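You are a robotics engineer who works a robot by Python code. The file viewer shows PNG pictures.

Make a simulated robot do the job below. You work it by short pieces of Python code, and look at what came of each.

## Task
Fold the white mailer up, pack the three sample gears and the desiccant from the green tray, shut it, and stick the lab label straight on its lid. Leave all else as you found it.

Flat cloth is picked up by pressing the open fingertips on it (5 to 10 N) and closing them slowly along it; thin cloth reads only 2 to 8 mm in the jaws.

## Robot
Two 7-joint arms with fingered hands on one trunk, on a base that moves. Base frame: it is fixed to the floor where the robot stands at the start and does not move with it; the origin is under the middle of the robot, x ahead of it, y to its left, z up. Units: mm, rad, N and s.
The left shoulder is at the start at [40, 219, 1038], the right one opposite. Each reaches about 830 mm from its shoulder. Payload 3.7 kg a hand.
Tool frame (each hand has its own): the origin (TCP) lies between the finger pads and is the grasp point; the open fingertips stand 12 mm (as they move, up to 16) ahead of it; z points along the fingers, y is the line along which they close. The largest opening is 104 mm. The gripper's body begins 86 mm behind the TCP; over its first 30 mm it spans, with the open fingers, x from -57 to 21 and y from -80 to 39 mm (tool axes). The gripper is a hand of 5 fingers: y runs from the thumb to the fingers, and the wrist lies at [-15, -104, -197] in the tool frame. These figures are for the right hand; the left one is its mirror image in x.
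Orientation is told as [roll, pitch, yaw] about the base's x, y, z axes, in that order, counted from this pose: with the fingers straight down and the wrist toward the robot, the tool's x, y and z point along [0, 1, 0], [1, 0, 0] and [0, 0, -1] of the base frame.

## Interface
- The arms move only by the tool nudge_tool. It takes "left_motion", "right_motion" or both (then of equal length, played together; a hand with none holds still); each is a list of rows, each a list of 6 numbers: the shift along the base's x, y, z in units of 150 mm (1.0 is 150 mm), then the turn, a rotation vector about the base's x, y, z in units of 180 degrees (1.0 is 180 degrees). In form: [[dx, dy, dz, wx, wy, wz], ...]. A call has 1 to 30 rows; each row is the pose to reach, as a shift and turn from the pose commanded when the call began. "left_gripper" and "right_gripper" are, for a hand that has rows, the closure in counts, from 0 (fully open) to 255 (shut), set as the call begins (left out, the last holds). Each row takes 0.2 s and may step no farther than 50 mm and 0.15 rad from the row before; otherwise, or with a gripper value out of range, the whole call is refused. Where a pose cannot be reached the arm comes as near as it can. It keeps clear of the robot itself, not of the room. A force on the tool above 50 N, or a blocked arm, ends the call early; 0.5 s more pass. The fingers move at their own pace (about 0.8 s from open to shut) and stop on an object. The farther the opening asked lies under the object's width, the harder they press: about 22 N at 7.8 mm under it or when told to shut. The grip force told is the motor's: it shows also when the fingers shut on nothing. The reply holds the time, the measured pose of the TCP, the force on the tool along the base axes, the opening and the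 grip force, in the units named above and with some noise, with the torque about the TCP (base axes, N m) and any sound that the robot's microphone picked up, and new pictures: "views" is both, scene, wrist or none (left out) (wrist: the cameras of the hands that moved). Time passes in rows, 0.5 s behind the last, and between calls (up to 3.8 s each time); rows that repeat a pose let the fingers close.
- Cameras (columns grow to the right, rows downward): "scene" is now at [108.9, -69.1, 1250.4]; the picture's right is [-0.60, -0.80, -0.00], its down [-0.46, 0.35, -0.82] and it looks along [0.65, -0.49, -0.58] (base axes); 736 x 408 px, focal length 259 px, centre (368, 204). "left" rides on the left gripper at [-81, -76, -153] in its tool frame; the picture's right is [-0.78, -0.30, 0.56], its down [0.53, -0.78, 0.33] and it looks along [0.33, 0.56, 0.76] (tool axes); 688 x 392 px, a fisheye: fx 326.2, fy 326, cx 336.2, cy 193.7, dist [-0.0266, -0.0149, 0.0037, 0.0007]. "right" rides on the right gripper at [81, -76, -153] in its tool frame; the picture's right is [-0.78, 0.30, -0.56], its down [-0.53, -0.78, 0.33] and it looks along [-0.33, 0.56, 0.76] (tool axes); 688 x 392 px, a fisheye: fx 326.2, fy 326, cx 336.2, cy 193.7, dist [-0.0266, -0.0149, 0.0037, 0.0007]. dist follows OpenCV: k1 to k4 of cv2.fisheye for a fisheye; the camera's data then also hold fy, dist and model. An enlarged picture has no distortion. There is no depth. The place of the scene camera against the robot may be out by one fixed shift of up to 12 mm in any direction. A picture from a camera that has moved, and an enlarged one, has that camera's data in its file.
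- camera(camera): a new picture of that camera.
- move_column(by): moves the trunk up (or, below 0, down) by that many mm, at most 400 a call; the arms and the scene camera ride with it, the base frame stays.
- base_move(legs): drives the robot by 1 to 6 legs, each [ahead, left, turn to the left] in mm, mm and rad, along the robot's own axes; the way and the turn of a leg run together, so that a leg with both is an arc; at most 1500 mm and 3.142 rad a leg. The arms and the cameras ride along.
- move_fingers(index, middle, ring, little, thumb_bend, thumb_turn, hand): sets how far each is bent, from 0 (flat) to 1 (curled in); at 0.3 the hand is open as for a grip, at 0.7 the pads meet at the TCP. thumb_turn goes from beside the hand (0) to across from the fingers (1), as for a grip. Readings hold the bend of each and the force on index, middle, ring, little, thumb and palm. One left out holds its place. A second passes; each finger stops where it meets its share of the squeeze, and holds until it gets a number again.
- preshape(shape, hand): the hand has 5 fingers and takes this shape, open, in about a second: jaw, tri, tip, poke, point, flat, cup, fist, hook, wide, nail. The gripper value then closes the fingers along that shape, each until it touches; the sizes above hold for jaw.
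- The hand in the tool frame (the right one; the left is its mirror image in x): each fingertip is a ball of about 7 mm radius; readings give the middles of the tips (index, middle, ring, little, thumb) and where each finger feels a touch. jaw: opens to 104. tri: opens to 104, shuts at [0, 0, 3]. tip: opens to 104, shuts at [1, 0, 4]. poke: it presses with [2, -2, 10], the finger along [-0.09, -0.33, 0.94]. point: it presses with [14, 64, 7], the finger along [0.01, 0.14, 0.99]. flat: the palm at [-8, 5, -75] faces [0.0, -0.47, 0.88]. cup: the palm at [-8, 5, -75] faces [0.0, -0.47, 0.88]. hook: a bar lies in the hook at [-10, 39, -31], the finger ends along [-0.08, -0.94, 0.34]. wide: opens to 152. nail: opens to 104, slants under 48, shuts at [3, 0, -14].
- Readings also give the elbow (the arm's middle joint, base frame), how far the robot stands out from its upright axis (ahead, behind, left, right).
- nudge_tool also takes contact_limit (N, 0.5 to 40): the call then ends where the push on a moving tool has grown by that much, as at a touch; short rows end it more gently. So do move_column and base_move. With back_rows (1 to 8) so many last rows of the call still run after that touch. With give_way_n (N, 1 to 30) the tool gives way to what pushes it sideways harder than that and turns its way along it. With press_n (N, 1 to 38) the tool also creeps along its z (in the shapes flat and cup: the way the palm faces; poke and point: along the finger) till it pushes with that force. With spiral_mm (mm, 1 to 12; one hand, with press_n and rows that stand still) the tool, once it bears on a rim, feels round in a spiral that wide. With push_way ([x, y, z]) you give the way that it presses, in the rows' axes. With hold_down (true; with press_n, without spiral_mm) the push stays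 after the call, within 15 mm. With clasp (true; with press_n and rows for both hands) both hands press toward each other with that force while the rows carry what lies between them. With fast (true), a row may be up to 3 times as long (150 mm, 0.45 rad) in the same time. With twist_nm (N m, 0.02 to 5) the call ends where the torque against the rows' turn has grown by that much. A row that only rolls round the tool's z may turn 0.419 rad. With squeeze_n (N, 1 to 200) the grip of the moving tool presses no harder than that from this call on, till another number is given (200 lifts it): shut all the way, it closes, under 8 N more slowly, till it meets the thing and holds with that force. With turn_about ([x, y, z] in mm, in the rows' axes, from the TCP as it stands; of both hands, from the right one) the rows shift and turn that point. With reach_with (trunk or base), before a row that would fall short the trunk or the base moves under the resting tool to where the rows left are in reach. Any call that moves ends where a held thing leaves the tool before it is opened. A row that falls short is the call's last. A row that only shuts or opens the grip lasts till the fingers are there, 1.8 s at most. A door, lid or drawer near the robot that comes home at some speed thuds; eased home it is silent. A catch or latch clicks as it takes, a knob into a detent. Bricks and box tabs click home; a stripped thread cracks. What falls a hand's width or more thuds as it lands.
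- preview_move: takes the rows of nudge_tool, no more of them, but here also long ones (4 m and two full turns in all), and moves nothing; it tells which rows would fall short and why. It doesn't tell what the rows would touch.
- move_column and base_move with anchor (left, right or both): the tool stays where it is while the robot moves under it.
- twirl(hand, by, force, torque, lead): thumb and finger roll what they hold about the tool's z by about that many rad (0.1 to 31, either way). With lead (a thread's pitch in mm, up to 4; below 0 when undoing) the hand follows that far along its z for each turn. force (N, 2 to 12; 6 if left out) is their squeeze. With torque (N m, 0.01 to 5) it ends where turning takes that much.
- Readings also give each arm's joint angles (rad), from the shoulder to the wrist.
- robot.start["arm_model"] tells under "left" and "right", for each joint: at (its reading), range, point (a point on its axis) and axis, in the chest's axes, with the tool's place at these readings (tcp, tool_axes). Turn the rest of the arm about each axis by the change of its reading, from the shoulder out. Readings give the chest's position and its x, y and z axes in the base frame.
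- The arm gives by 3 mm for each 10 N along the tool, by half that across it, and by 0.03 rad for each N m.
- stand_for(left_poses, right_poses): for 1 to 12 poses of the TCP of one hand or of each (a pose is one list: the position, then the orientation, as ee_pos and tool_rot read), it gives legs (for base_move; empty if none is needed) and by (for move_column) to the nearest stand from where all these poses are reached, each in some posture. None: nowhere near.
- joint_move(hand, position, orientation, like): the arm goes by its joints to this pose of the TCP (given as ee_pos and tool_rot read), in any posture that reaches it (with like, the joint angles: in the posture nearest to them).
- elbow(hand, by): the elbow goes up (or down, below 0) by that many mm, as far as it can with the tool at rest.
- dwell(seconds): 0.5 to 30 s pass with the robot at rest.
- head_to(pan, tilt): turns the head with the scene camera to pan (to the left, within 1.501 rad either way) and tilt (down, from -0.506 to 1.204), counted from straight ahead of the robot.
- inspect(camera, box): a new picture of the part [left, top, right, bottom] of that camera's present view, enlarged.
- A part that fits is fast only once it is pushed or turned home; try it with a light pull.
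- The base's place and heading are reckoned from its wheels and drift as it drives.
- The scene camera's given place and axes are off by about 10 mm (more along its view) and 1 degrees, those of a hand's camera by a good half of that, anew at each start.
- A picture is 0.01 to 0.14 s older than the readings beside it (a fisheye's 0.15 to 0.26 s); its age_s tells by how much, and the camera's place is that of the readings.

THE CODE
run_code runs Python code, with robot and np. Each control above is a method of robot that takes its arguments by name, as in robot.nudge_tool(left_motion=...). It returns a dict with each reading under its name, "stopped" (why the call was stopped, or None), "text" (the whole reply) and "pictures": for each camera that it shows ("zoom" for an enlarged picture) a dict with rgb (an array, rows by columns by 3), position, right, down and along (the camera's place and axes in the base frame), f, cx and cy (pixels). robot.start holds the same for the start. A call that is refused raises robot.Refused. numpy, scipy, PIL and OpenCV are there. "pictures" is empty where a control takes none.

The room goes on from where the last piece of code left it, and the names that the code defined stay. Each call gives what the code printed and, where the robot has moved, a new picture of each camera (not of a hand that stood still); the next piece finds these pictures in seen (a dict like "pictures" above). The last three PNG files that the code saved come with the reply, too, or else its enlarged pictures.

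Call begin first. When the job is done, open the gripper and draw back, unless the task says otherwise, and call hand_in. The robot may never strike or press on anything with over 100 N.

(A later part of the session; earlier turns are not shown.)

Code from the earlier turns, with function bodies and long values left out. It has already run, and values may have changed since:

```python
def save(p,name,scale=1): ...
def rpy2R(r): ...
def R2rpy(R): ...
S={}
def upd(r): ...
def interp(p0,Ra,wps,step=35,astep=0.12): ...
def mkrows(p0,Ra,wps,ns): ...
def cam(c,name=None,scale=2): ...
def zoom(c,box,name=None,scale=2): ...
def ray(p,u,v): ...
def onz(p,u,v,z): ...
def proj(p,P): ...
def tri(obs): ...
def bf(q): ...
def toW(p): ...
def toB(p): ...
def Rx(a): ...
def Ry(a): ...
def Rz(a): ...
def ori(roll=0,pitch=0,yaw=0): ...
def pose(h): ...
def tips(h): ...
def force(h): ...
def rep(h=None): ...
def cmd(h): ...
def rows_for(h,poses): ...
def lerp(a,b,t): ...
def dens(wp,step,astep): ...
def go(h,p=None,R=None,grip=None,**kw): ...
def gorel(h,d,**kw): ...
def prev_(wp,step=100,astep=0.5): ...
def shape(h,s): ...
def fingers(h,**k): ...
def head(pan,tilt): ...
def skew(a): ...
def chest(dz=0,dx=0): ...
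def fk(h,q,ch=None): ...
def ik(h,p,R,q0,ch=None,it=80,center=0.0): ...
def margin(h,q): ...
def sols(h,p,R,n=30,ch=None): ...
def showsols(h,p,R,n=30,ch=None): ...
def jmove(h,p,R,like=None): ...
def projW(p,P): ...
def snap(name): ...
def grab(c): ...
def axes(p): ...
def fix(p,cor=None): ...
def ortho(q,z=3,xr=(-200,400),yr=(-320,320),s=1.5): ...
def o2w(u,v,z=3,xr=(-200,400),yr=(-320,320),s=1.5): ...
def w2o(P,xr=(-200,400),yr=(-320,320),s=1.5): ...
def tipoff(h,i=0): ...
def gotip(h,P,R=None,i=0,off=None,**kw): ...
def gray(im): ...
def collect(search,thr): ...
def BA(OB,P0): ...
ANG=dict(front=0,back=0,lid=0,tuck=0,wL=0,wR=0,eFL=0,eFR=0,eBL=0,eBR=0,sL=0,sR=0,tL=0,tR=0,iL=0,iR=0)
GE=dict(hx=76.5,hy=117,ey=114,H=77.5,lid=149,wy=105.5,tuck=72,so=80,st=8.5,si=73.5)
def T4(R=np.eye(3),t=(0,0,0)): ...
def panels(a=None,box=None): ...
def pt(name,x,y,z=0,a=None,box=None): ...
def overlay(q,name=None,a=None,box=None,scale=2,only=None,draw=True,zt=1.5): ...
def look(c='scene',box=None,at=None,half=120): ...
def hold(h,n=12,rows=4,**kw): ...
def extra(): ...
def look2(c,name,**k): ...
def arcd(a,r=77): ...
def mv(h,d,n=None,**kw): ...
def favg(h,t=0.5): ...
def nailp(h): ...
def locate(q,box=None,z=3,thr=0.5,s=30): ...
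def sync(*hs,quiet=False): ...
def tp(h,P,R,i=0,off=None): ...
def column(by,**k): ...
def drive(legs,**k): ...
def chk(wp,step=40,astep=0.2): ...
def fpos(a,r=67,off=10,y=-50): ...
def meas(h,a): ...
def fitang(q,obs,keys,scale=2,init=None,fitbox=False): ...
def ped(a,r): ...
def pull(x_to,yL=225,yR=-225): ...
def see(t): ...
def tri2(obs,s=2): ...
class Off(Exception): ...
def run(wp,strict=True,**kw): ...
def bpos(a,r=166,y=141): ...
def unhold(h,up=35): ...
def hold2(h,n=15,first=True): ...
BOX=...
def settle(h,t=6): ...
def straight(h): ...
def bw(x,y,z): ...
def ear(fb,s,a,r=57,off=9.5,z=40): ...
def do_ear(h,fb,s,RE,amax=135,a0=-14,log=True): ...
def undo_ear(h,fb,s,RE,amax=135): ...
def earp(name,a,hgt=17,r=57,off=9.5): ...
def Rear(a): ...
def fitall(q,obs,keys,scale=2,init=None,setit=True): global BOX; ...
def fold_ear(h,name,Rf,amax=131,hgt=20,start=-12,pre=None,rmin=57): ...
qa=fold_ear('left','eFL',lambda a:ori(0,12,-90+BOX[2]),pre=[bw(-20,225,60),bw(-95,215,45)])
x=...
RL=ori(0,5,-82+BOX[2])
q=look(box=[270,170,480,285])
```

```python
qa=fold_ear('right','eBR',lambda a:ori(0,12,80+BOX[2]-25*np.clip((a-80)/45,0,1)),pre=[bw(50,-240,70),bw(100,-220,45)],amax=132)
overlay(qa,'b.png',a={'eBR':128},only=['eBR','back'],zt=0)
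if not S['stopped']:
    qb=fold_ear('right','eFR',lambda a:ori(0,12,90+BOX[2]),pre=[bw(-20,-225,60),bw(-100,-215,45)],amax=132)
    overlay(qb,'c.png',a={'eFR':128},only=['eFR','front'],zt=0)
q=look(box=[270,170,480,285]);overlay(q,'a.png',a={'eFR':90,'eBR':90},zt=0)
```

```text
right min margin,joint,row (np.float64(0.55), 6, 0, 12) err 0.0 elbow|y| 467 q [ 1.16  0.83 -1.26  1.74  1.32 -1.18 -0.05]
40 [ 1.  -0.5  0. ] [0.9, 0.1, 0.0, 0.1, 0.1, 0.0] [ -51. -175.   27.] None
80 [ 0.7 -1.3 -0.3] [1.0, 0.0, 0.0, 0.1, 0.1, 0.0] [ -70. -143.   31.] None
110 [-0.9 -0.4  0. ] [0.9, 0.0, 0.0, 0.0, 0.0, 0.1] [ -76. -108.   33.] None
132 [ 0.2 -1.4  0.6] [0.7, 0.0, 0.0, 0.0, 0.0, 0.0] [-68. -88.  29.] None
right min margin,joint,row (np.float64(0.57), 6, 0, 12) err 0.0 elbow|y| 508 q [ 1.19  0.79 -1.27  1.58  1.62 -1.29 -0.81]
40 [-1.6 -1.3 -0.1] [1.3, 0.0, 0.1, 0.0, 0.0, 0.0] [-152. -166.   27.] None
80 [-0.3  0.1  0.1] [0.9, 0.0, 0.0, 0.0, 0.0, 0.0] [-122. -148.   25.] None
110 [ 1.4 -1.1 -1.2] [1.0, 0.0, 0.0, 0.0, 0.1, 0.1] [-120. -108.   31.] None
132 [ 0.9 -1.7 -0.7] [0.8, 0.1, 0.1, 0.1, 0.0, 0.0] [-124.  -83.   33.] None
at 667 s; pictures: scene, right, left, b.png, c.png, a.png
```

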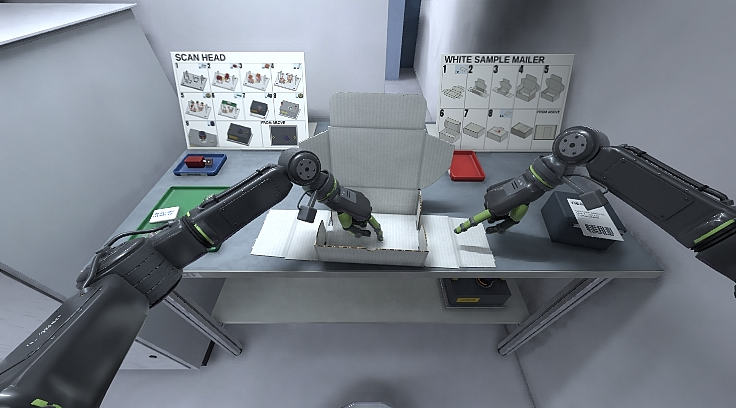

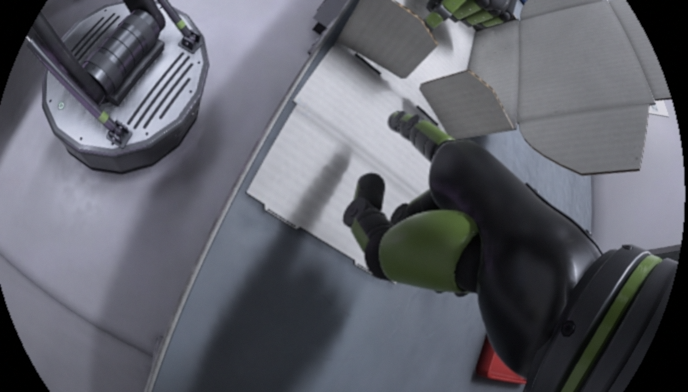

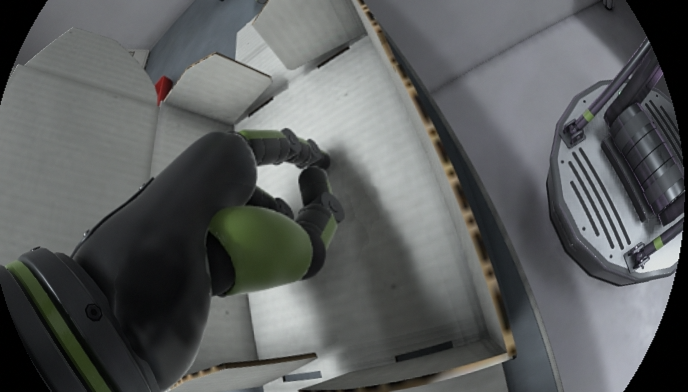

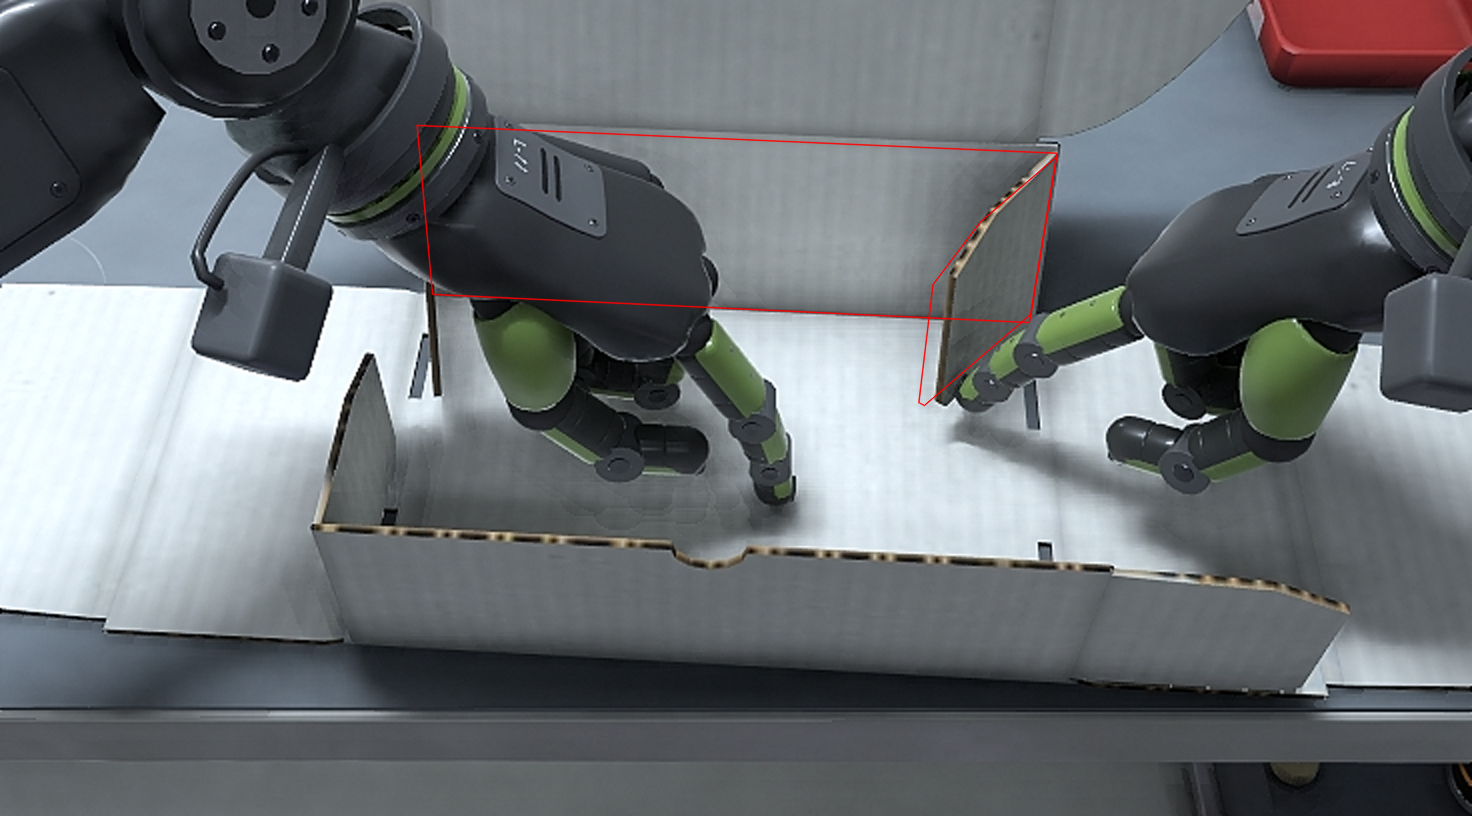

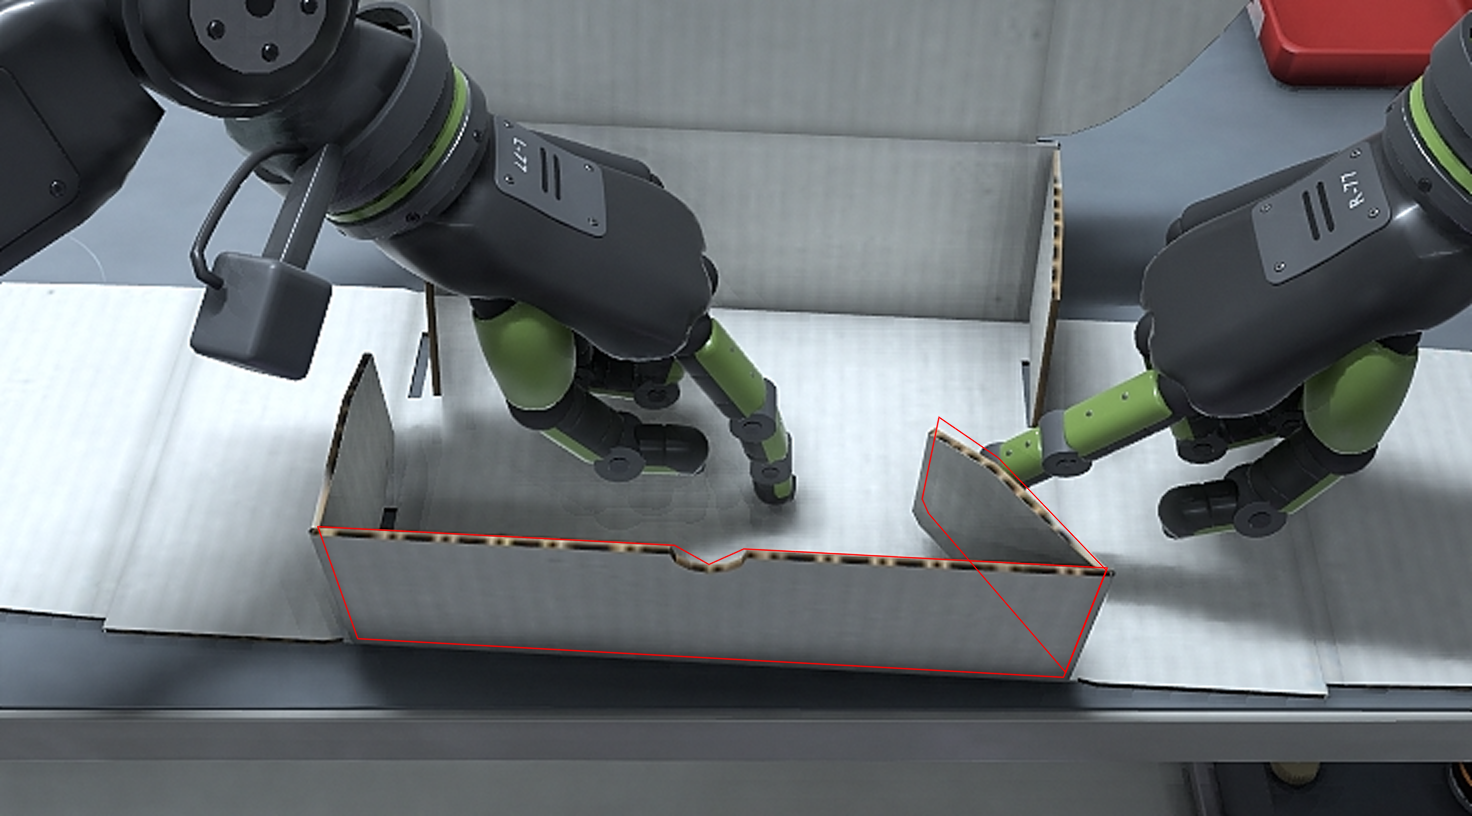

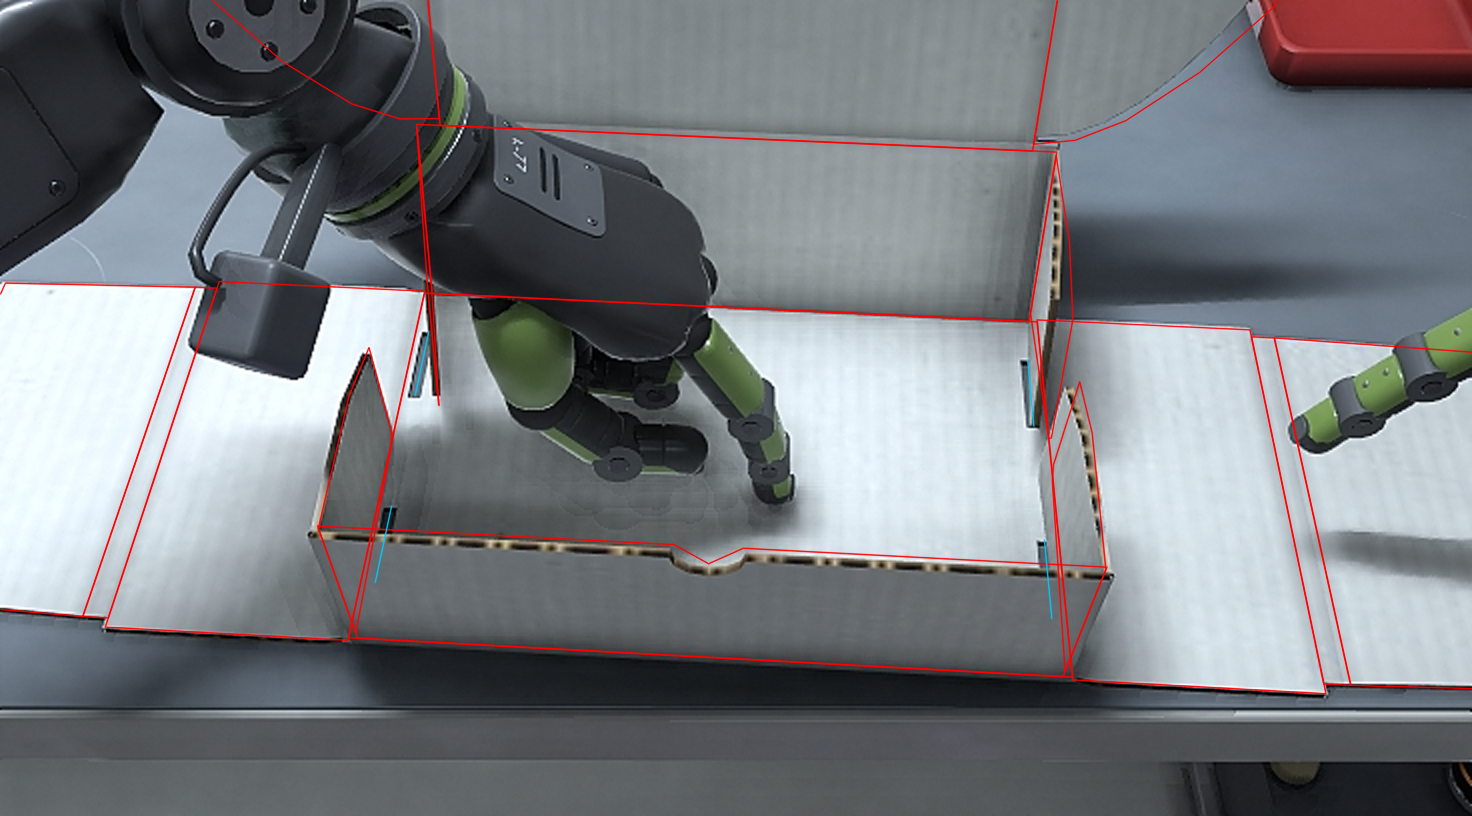

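```python
print(BOX, ANG, GE)
rep('left'); rep('right')
q=look(box=[220,50,520,310])
```

```text
[-89.91009514042742, -6.2322232667747, -3.8555572948583396] {'front': np.float64(82.16800869937842), 'back': 81.35930078233183, 'lid': 3, 'tuck': 0, 'wL': 22, 'wR': 3, 'eFL': np.float64(90.46239284895903), 'eFR': 0, 'eBL': 102.010766071346, 'eBR': 0, 'sL': 0, 'sR': 0, 'tL': 0, 'tR': 0, 'iL': 0, 'iR': 0} {'hx': 76.5, 'hy': 117, 'ey': 114, 'H': 77.5, 'lid': 149, 'wy': 105.5, 'tuck': 72, 'so': 80, 'st': 8.5, 'si': 73.5}
L p [-92.3  39.3  10.9] rpy [ -0.1   2.5 -85.6] F [-1.3 -2.7 15.2] idx [-100.9  -24.3    8.5] thb [-106.9    6.9   36.4] w 95.8 ff [15.5, 0.1, 0.0, 0.0, 0.1, 0.1] elb [-292.  340.  179.]
  >> left_touch: [[-15.0, 67.8, 4.7], -, -, -, -]
R p [-111.4 -297.6   51.3] rpy [-0.3 11.9 86.1] F [-0.6 -0.4  1.1] idx [-116.1 -198.3   54.8] thb [-127.1 -260.7   71.7] w 50.6 ff [0.0, 0.0, 0.0, 0.1, 0.1, 0.0] elb [-375. -465.  253.]
  >> left_touch: [[-15.0, 67.8, 4.7], -, -, -, -]
at 667 s; pictures: 683_zoom.png
```

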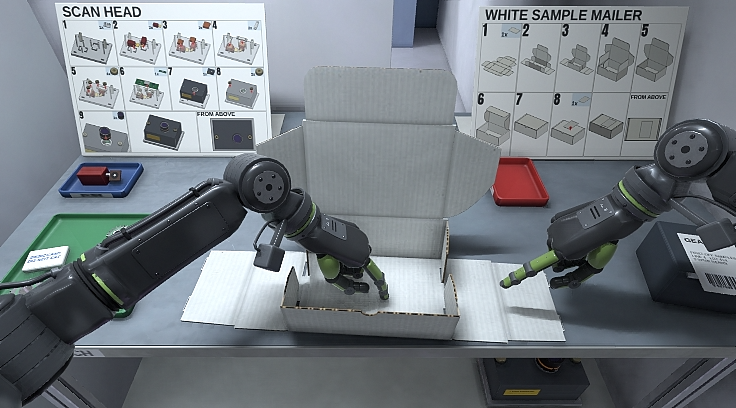

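```python
ANG.update(eBR=95,eFR=93,front=81,back=78,eBL=100)
for h in('left','right'):
    print(h,[tipoff(h,i).round(0).tolist() for i in range(5)])
q=look(box=[250,170,500,311])
overlay(q,'a.png')
for P in ([-187,-300,0],[-187,0,0],[-187,250,0]): print(proj(q,np.array(P,float)))
```

```text
left [[-14.0, 63.0, -0.0], [9.0, -7.0, -57.0], [25.0, -10.0, -62.0], [37.0, -10.0, -66.0], [-17.0, 30.0, -27.0]]
right [[11.0, 96.0, -24.0], [-9.0, -8.0, -57.0], [-25.0, -10.0, -63.0], [-37.0, -10.0, -67.0], [18.0, 31.0, -27.0]]
[[745.895 291.953]]
[[354.791 293.746]]
[[ 26.491 295.251]]
at 667 s; pictures: a.png
```

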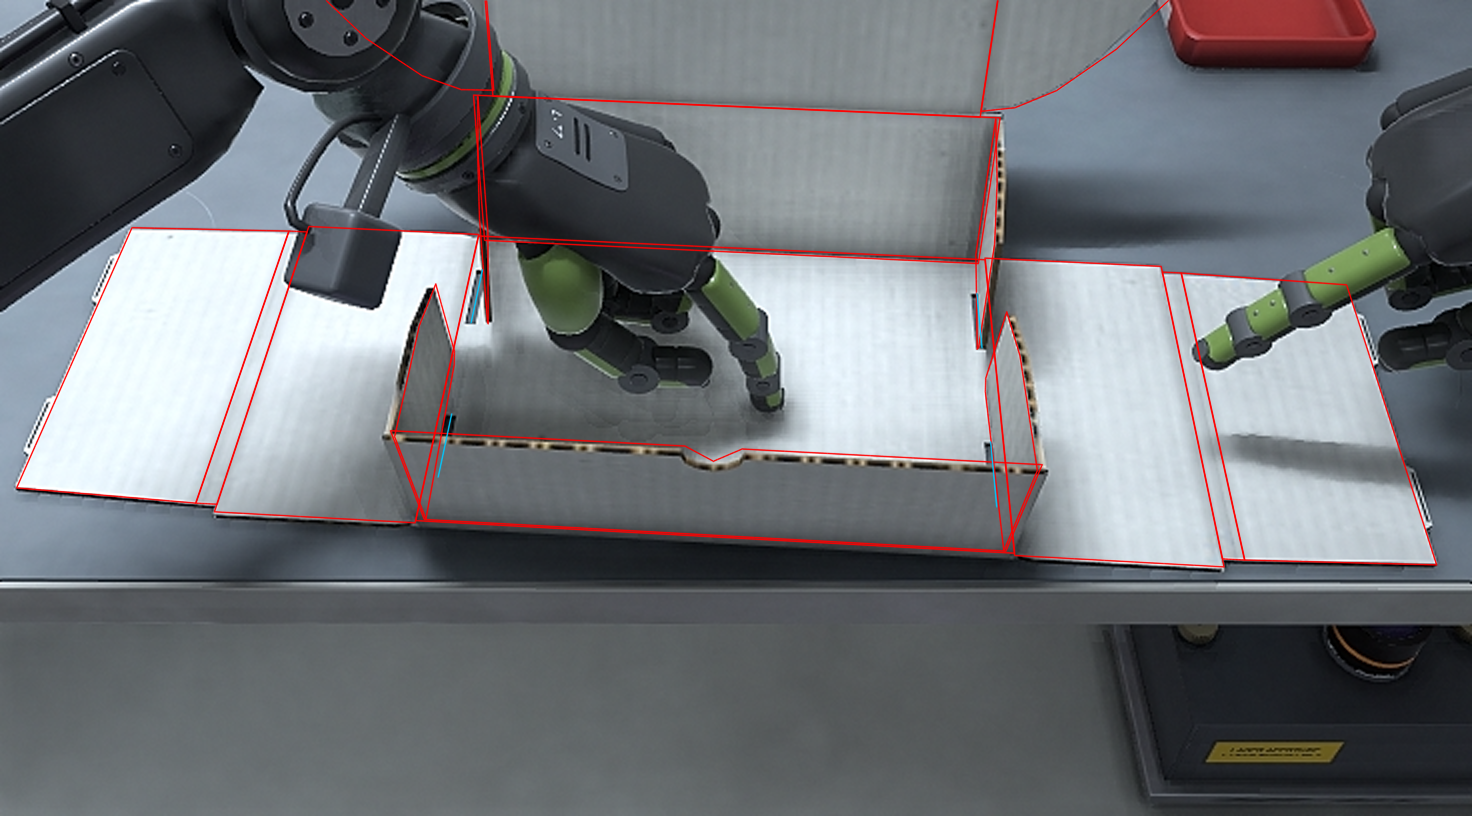

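```python
hold('left',6,rows=6)
RR2=ori(0,35,55)
wp={'right':[tp('right',bw(30,-240,70),RR2),tp('right',bw(90,-240,35),RR2)]}
chk(wp);run(wp,quiet=True);sync('right',quiet=True)
gotip('right',bw(90,-240,10),step=10,quiet=True)
run({'right':[(None,None)]*4},press_n=2.5)
def swing(h,piv,dth,**kw):
    """move fingertip (on table) along arc about piv"""
    t=tips(h)[0];p,R=cmd(h);n=int(abs(dth)/1.2)+1
    W=[(p+(Rz(dth*(k+1)/n)@(t-piv)-(t-piv))*[1,1,0],None) for k in range(n)]
    return run({h:W},**kw)
piv=tips('left')[0].copy()
swing('right',piv,-13.5,press_n=2.5)
rep('left')
q=look(box=[250,170,500,311]);b=locate(q,box=[BOX[0],BOX[1],-14]);overlay(q,'a.png',box=b or BOX)
```

```text
L p [-92.1  39.   13.4] rpy [ -0.1   3.7 -85.7] F [ 0.2 -4.   6.7] idx [-100.3  -23.     8.4] thb [-106.7    6.1   38.3] w 95.8 ff [7.2, 0.0, 0.0, 0.0, 0.0, 0.0] elb [-289.  341.  179.]
  >> left_touch: [[-14.7, 65.7, 5.8], -, -, -, -]
right min margin,joint,row (np.float64(0.45), 6, 3, 6) err 0.0 elbow|y| 463 q [ 1.51  0.71 -1.55  1.11  1.56 -1.51 -0.58]
R p [ -59.5 -335.1   43.2] rpy [ 0.2 34.8 54.9] F [ 0.2 -0.3  0.9] idx [ -15.4 -253.1    8.2] thb [ -50.6 -291.3   48.2] w 50.6 ff [0.0, 0.1, 0.1, 0.1, 0.1, 0.0] elb [-315. -408.  271.]
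  >> left_touch: [[-15.1, 67.2, 4.7], -, -, -, -]
R p [-116.4 -350.3   43.6] rpy [-0.  34.4 55. ] F [ 0.2 -0.7  4. ] idx [ -73.7 -267.2    8.6] thb [-107.7 -306.5   48.8] w 50.1 ff [3.2, 0.0, 0.0, 0.0, 0.0, 0.0] elb [-359. -455.  265.]
  >> left_touch: [[-14.7, 67.6, 4.4], -, -, -, -]
  >> right_touch: [[12.7, 99.2, -19.2], -, -, -, -]
L p [-92.8  41.2  14.6] rpy [ -0.1   4.  -85.6] F [ 0.7 -1.1  6.1] idx [-102.3  -21.6   10. ] thb [-107.3    8.1   39.3] w 95.8 ff [6.2, 0.1, 0.0, 0.0, 0.1, 0.1] elb [-290.  340.  180.]
  >> left_touch: [[-14.7, 67.6, 4.4], -, -, -, -]
  >> right_touch: [[12.7, 99.2, -19.2], -, -, -, -]
few slots [0.27, 0.38, 0.68, 0.34]
at 679 s; pictures: scene, right, left, a.png
```

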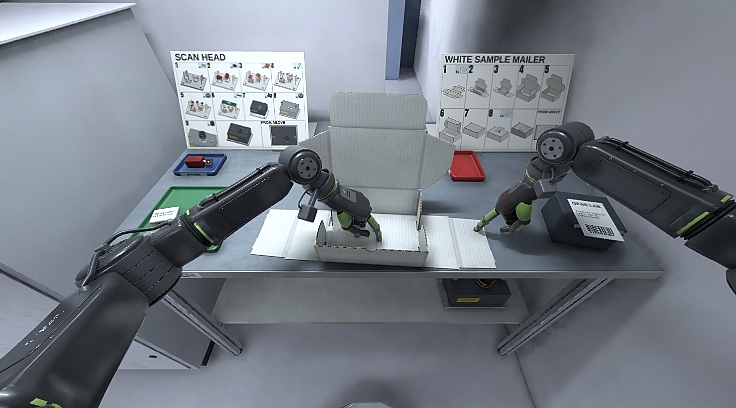

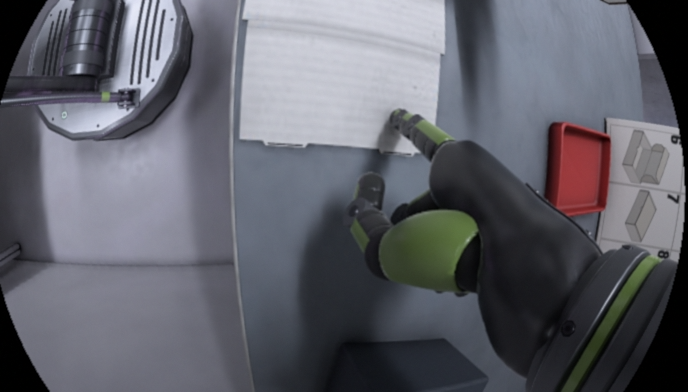

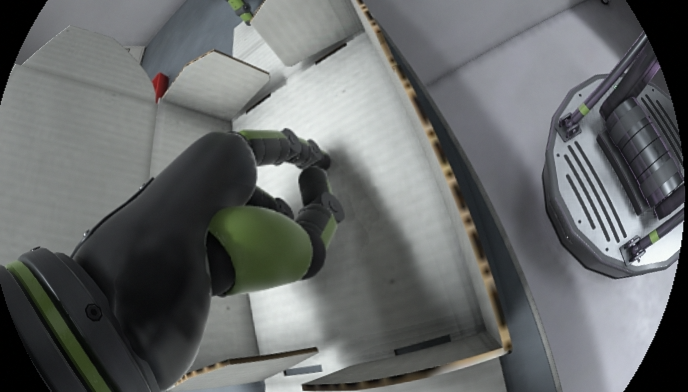

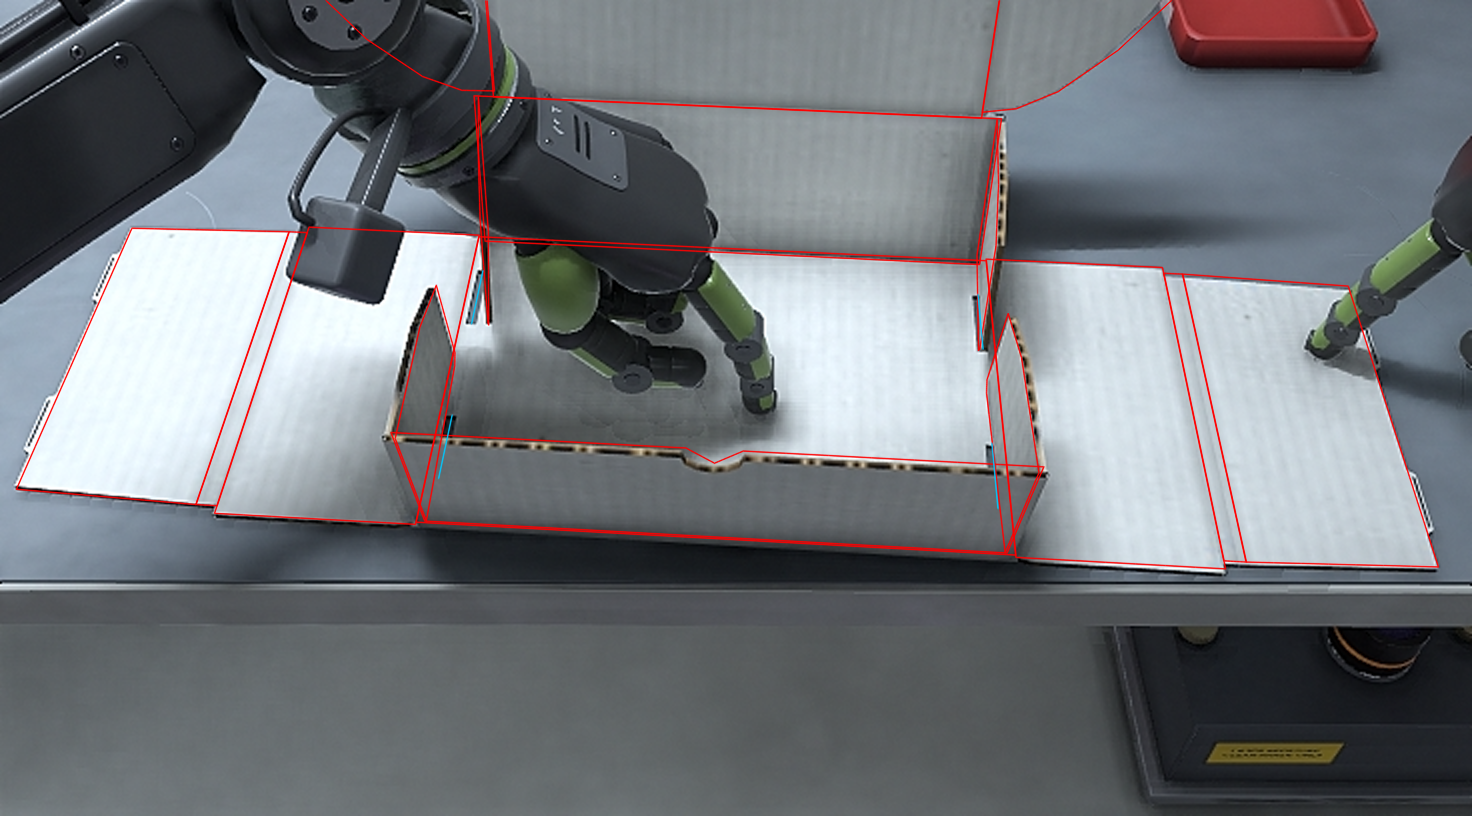

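```python
unhold('left',12)
mv('right',[0,0,20],n=2,quiet=True)
gotip('right',bw(90,-235,25),RR2,quiet=True);sync('right',quiet=True)
gotip('right',bw(90,-235,8),step=8,quiet=True)
run({'right':[(None,None)]*7},press_n=3)
piv=bw(0,40,0)
swing('right',piv,-11.5,press_n=3)
q=look(box=[250,170,500,311]);overlay(q,'a.png')
```

```text
L p [-93.2  42.1  21.8] rpy [  0.    5.1 -85.7] F [ 0.8 -0.3 -0.4] idx [-102.2  -20.5   16.1] thb [-107.9    8.7   45.8] w 95.8 ff [0.1, 0.0, 0.0, 0.0, 0.0, 0.1] elb [-289.  335.  185.]
  >> right_touch: [[13.4, 105.8, -27.4], -, -, -, -]
R p [ -62.1 -332.1   39.1] rpy [-0.1 35.1 54.3] F [ 0.  -0.8  1.6] idx [ -14.2 -243.     5.7] thb [ -52.9 -288.3   43.8] w 55.6 ff [1.9, 0.0, 0.1, 0.1, 0.0, 0.0] elb [-314. -408.  264.]
  >> right_touch: [[12.2, 103.9, -26.1], -, -, -, -]
R p [-114.8 -339.5   41.3] rpy [-0.3 34.4 54.6] F [3.3 0.4 4. ] idx [ -76.3 -256.6    6.6] thb [-105.9 -295.7   46.4] w 48.1 ff [4.7, 0.0, 0.1, 0.0, 0.1, 0.0] elb [-358. -453.  260.]
  >> right_touch: [[14.5, 99.8, -20.3], -, -, -, -]
at 689 s; pictures: scene, right, left, a.png
```

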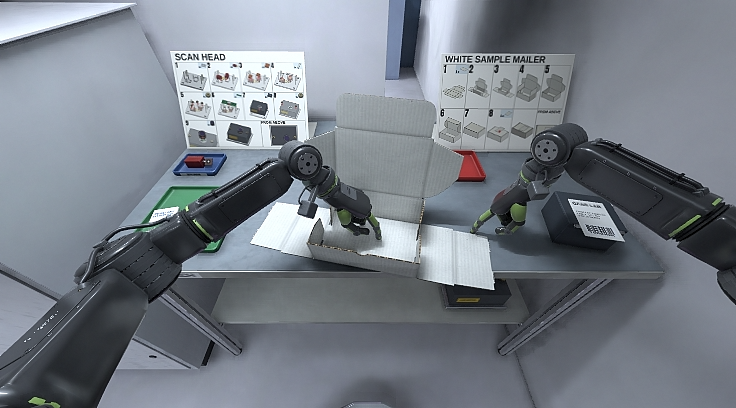

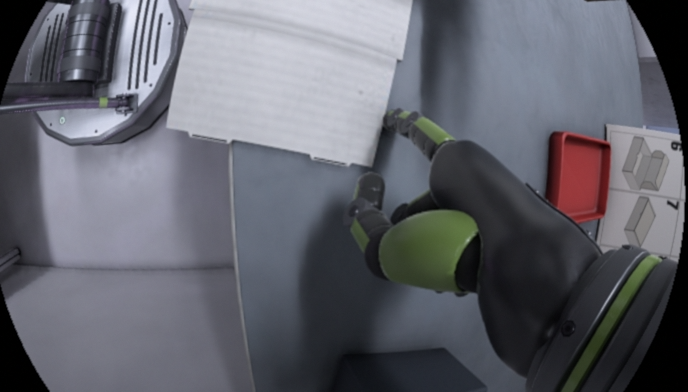

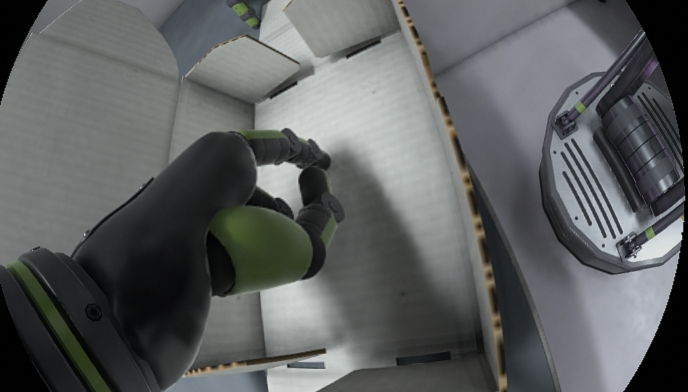

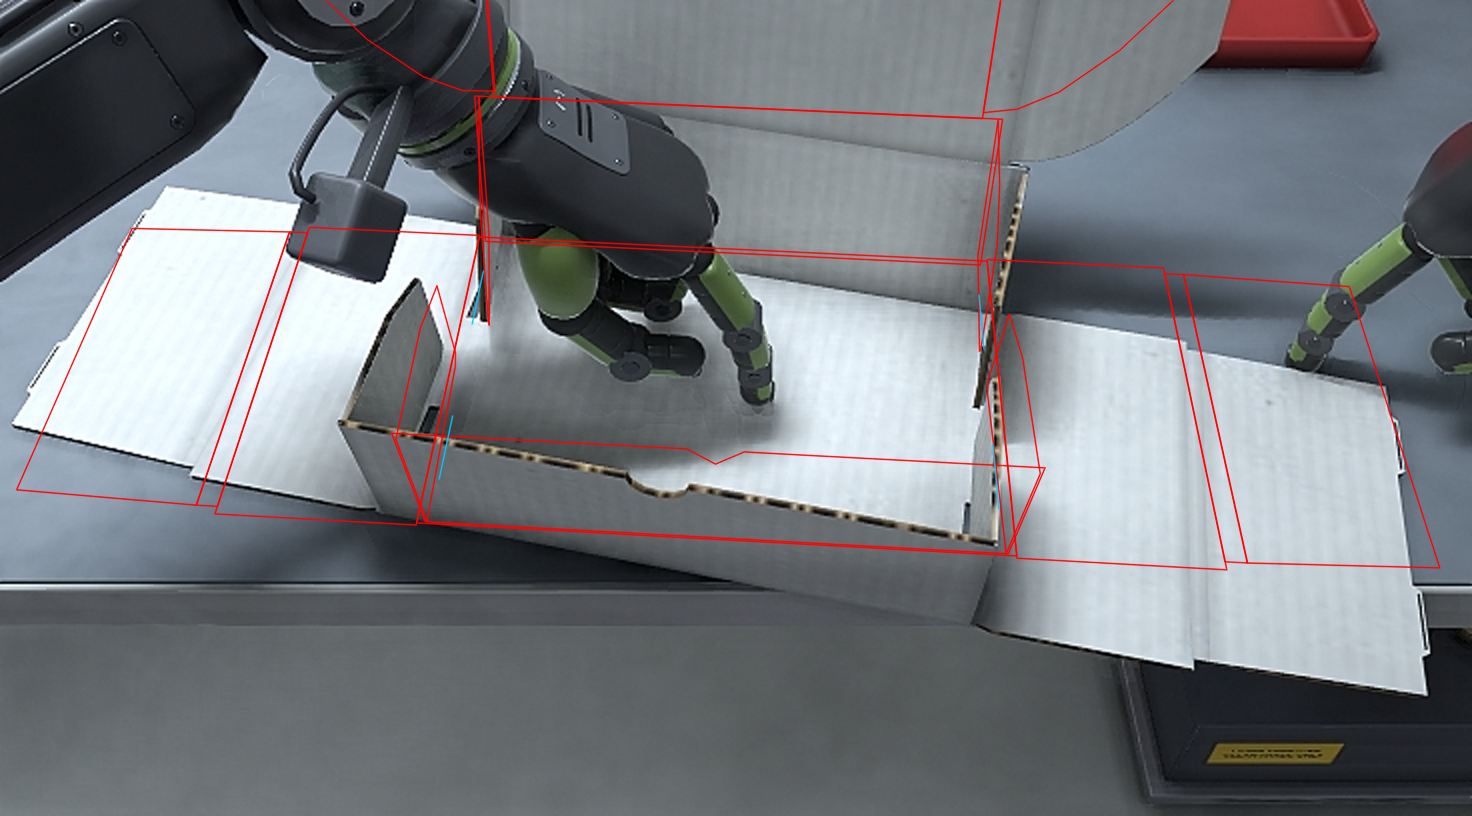

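```python
def fitflat(q,obs,z=3):
    src=np.array([o[:2] for o in obs],float);dst=np.array([onz(q,(o[2]+.5)/2-.5,(o[3]+.5)/2-.5,z)[:2] for o in obs])
    a=src-src.mean(0);d=dst-dst.mean(0)
    th=np.arctan2((a[:,0]*d[:,1]-a[:,1]*d[:,0]).sum(),(a*d).sum());Rm=Rz(np.degrees(th))[:2,:2];t=dst.mean(0)-Rm@src.mean(0)
    out=[float(t[0]),float(t[1]),float(np.degrees(th))];print('box',np.round(out,1),'res',np.abs(src@Rm.T+t-dst).max().round(1));return out
BOX=fitflat(q,[(71.5,279,165,187),(-71.5,279,13,424),(-77.5,197,191,475),(-71.5,-279,1426,693),(-77.5,-197,1193,667),(71.5,-279,1387,385)])
overlay(q,'a.png')
print(bw(-72,-279,0),bw(-72,-200,0),bw(-50,-250,0))
print(onz(q,700,292,0),onz(q,100,292,0))
```

```text
box [-102.1    0.2  -12.4] res 1.3
[-232.286 -256.848    0.   ] [-215.328 -179.69     0.   ] [-204.574 -233.247    0.   ]
[-185.525 -264.036    0.   ] [-183.497  195.128    0.   ]
at 689 s; pictures: a.png
```

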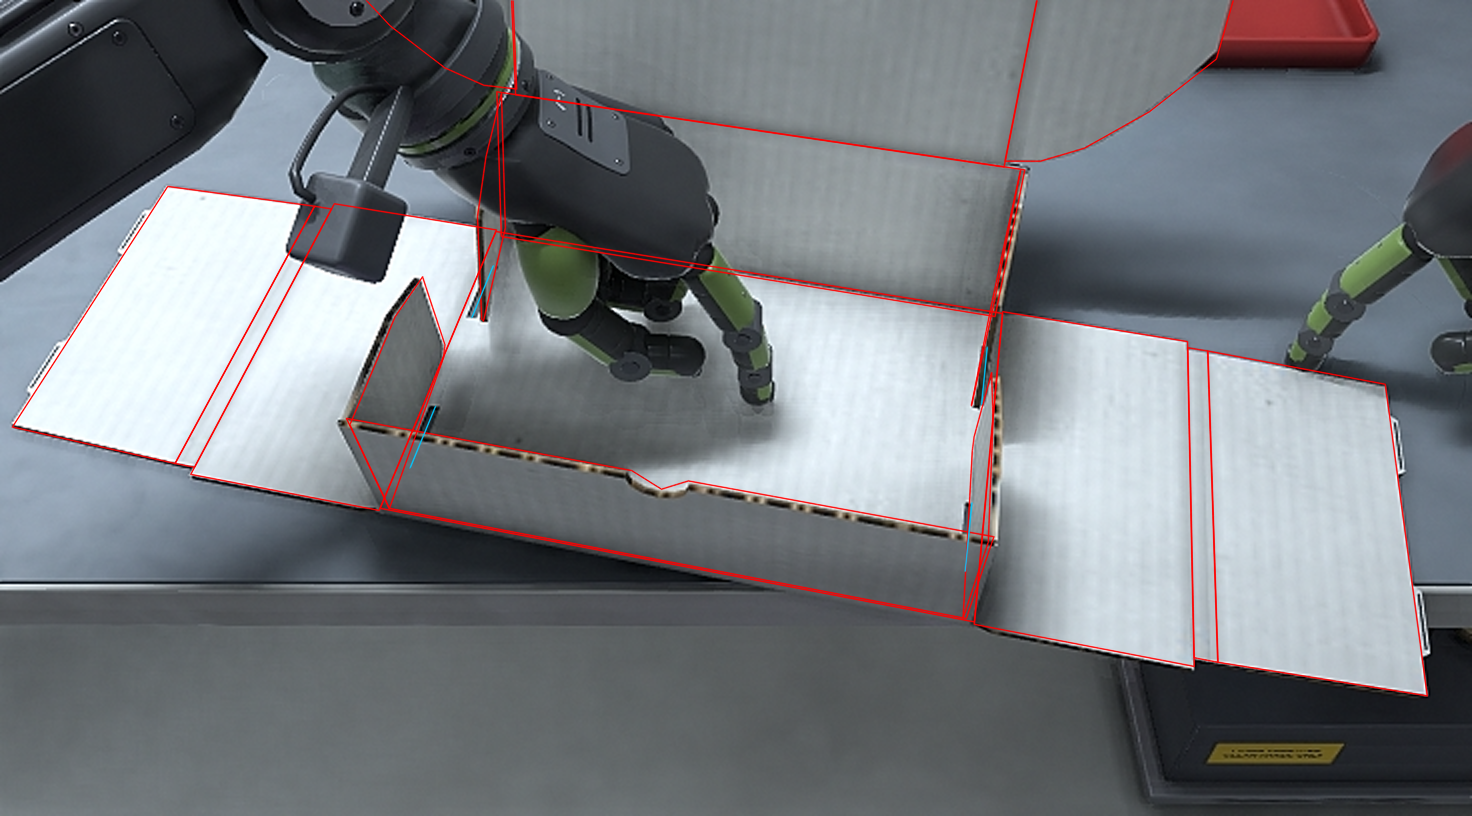

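```python
hold2('left',15)
def sidetip(s,phi,r=133,x=-52,off=8.5):
    c,sn=np.cos(np.radians(phi)),np.sin(np.radians(phi))
    return bw(x,s*(117+r*c+off*sn),1.5+r*sn-off*c)
R1=ori(0,-33,30)
mv('right',[8,0,25],n=3,quiet=True)
A=[tp('right',[-90,-270,110],ori(0,20,55)),tp('right',[-215,-300,110],ori(0,-20,40)),tp('right',[-215,-300,90],R1),tp('right',[-215,-300,-16],R1)]
B=[tp('right',sidetip(-1,-3),R1)]
C=[tp('right',sidetip(-1,f,x=np.interp(f,[45,100],[-52,-25])),ori(0,np.interp(f,[10,45,100],[-33,-15,5]),np.interp(f,[35,100],[30,72]))) for f in range(5,101,5)]
chk({'right':A});chk({'right':A+B+C})
prev_({'right':A+B+C})
```

```text
L p [-93.1  41.3  11.3] rpy [ -0.3   3.  -86. ] F [-3.2  5.1 13.5] idx [-102.4  -21.4    7.9] thb [-107.9    8.9   36.6] w 95.8 ff [14.0, 0.1, 0.0, 0.1, 0.0, 0.1] elb [-293.  338.  180.]
  >> left_touch: [[-15.4, 67.4, 5.2], -, -, -, -]
  >> right_touch: [[5.7, 99.8, -22.3], -, -, -, -]
L p [-95.1  44.4  11.1] rpy [ -0.1   2.8 -86. ] F [-0.1  3.8 15.2] idx [-103.5  -20.5    8.4] thb [-110.    12.    36.4] w 0.0 ff [15.1, 0.0, 0.0, 0.0, 0.0, 0.1] elb [-291.  343.  182.]
  >> left_touch: [[-14.5, 68.1, 4.6], -, -, -, -]
  >> right_touch: [[9.8, 99.7, -20.4], -, -, -, -]
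right min margin,joint,row (np.float64(0.03), 2, 10, 11) err 0.397 elbow|y| 529 q [ 2.51  2.54 -2.54  1.85  1.9  -0.76 -1.44]
right min margin,joint,row (np.float64(0.03), 3, 15, 33) err 0.658 elbow|y| 529 q [-0.93  2.23  0.74  1.91  2.24 -0.71 -0.73]
at 695 s; pictures: scene, right, left
```

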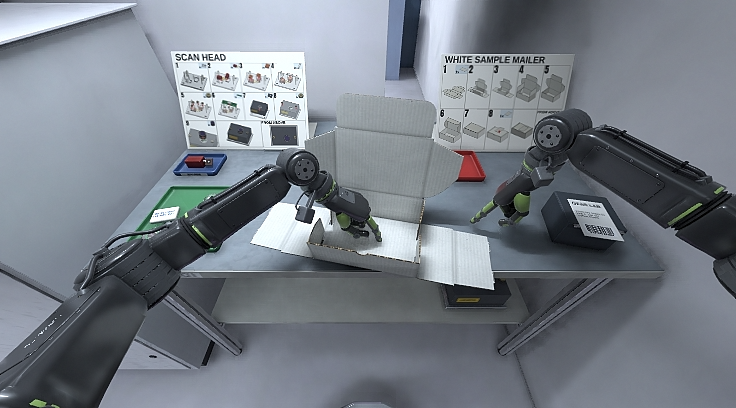

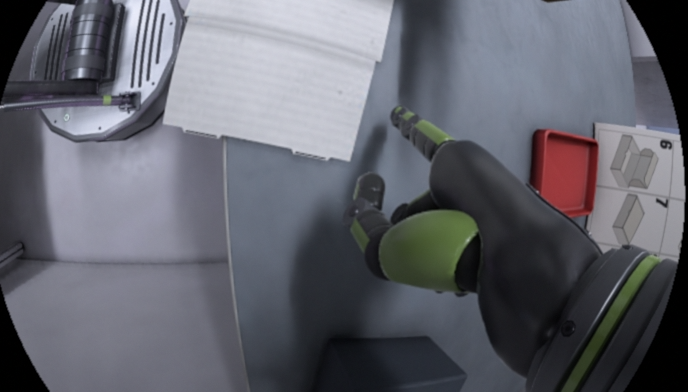

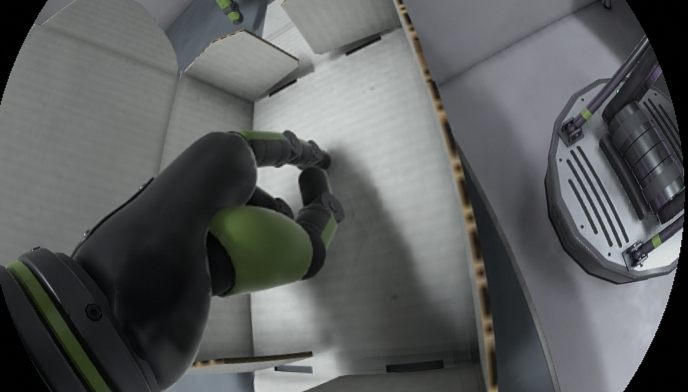

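```python
print(prev_({'right':A+B+C}))
print(S['right_joint angles'])
print([j['range'] for j in robot.start['arm_model']['right']['joints']] if 'joints' in robot.start['arm_model']['right'] else robot.start['arm_model']['right'])
```

```text
every row is in reach
right fingertips at the last pose, as now bent (base frame): [[465.0, 16.0, 954.0], [465.0, -89.0, 992.0], [480.0, -94.0, 998.0], [492.0, -96.0, 1002.0], [445.0, -49.0, 959.0]]
[1.319, 0.867, -1.272, 1.412, 1.405, -1.618, -0.463]
{'at': [0.50615, 1.76156, 0.26197, 2.141, -1.34844, 1.5687, -2.53439], 'range': [[-1.15192, 2.96706], [-0.40143, 2.56563], [-2.56563, 2.56563], [0.03491, 2.51327], [-2.86234, 2.86234], [-2.00713, 2.00713], [-3.00197, 3.00197]], 'point': [[39.3, -148.4, 0.9], [39.3, -216.9, 1.1], [30.5, -310.3, 17.1], [24.5, -527.2, 68.1], [92.3, -489.6, 124.5], [223.0, -375.6, 222.2], [256.2, -375.8, 178.3]], 'axis': [[0.0, -1.0, 0.0022], [-0.8743, -0.001, -0.4854], [-0.092, -0.9815, 0.1678], [-0.6868, 0.1846, 0.703], [0.6566, 0.5724, 0.4912], [-0.4555, 0.82, -0.3466], [0.6025, -0.0027, -0.7981]], 'slides': [False, False, False, False, False, False, False], 'tcp': [327.6, -361.3, 25.0], 'tool_axes': [[-0.0002, 1.0, -0.0035], [1.0, 0.0002, 0.0009], [0.0009, -0.0035, -1.0]]}
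at 695 s; pictures: scene
```

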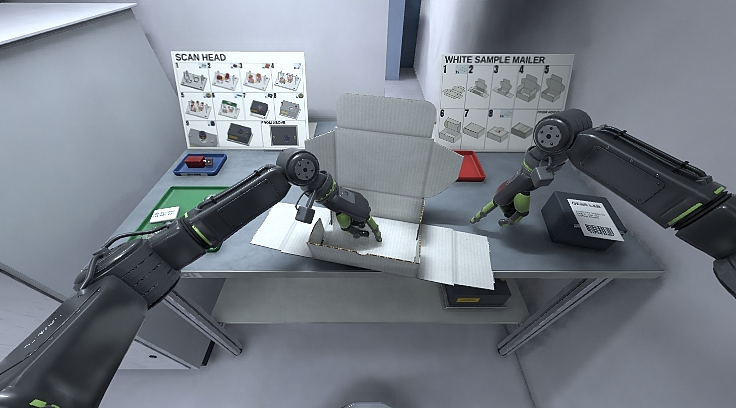

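```python
for yaw,pit,roll in ((30,-33,0),(15,-33,0),(45,-33,0),(60,-33,0)):
    print('---',yaw,pit,roll)
    p,R=tp('right',sidetip(-1,-3),ori(roll,pit,yaw));print('wrist',(p+R@[-15,-104,-197]).round(0))
    o=showsols('right',p,R,n=14)
```

```text
--- 30 -33 0
wrist [-421. -387.   18.]
[ 0.26  1.4  -1.37  1.96  1.42  0.59 -0.45] m 0.56 elb [-543. -521.  249.]
[-0.55  0.3   0.38  1.96 -1.57  0.8   1.85] m 0.56 elb [-702. -310.   51.]
[-0.44  0.09  0.54  1.96  1.44 -1.05 -1.31] m 0.5 elb [-680. -250.   26.]
[-0.67  0.71  0.11  1.96 -1.13  0.35  1.66] m 0.49 elb [-695. -419.  118.]
[-0.67  1.   -0.1   1.96  0.11  0.18  0.58] m 0.48 elb [-656. -476.  170.]
[ 0.06  1.39 -1.14  1.96 -1.75 -0.56  2.7 ] m 0.3 elb [-552. -520.  244.]
[-0.66  1.03 -0.13  1.96 -2.83 -0.18 -2.74] m 0.03 elb [-650. -481.  175.]
--- 15 -33 0
wrist [-453. -326.   18.]
[ 0.41  1.33 -1.65  2.1   1.91  0.91 -0.88] m 0.41 elb [-528. -515.  230.]
[-0.62  0.04  0.38  2.1   1.28 -0.65 -1.15] m 0.41 elb [-729. -230.   49.]
[-0.69  0.96 -0.24  2.1   1.87  0.35 -1.19] m 0.41 elb [-668. -466.  162.]
--- 45 -33 0
wrist [-373. -437.   18.]
[ 0.5   1.4  -1.5   1.76  0.72  0.57  0.22] m 0.75 elb [-528. -521.  253.]
[ 0.16  1.38 -1.11  1.76  0.58  0.53  0.32] m 0.75 elb [-544. -520.  242.]
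[-0.34  0.34  0.46  1.76  1.63 -1.18 -1.41] m 0.74 elb [-644. -324.   32.]
[ 0.27  1.39 -1.24  1.76 -2.51 -0.54 -2.85] m 0.15 elb [-538. -520.  246.]
[ 1.37  1.3  -2.54  1.76  1.07  0.74 -0.01] m 0.03 elb [-474. -515.  282.]
[1.37 0.17 2.54 1.76 2.17 1.97 0.05] m 0.03 elb [-260. -282.  239.]
--- 60 -33 0
wrist [-314. -473.   18.]
[ 0.59  1.31 -1.44  1.53  0.14  0.77  0.73] m 0.98 elb [-507. -514.  236.]
[-0.    1.2  -0.64  1.53 -0.32  0.79  1.05] m 0.98 elb [-549. -503.  192.]
[-0.17  0.53  0.31  1.53  1.78 -1.34 -1.54] m 0.66 elb [-590. -378.   48.]
[-0.15  0.48  0.35  1.53 -1.41  1.4   1.61] m 0.61 elb [-586. -365.   40.]
[ 1.    1.3  -1.96  1.53 -2.78 -0.79 -2.57] m 0.08 elb [-482. -513.  255.]
[1.41 0.25 2.54 1.53 1.89 1.87 0.07] m 0.03 elb [-263. -306.  253.]
at 695 s; pictures: none, as the robot has not moved
```

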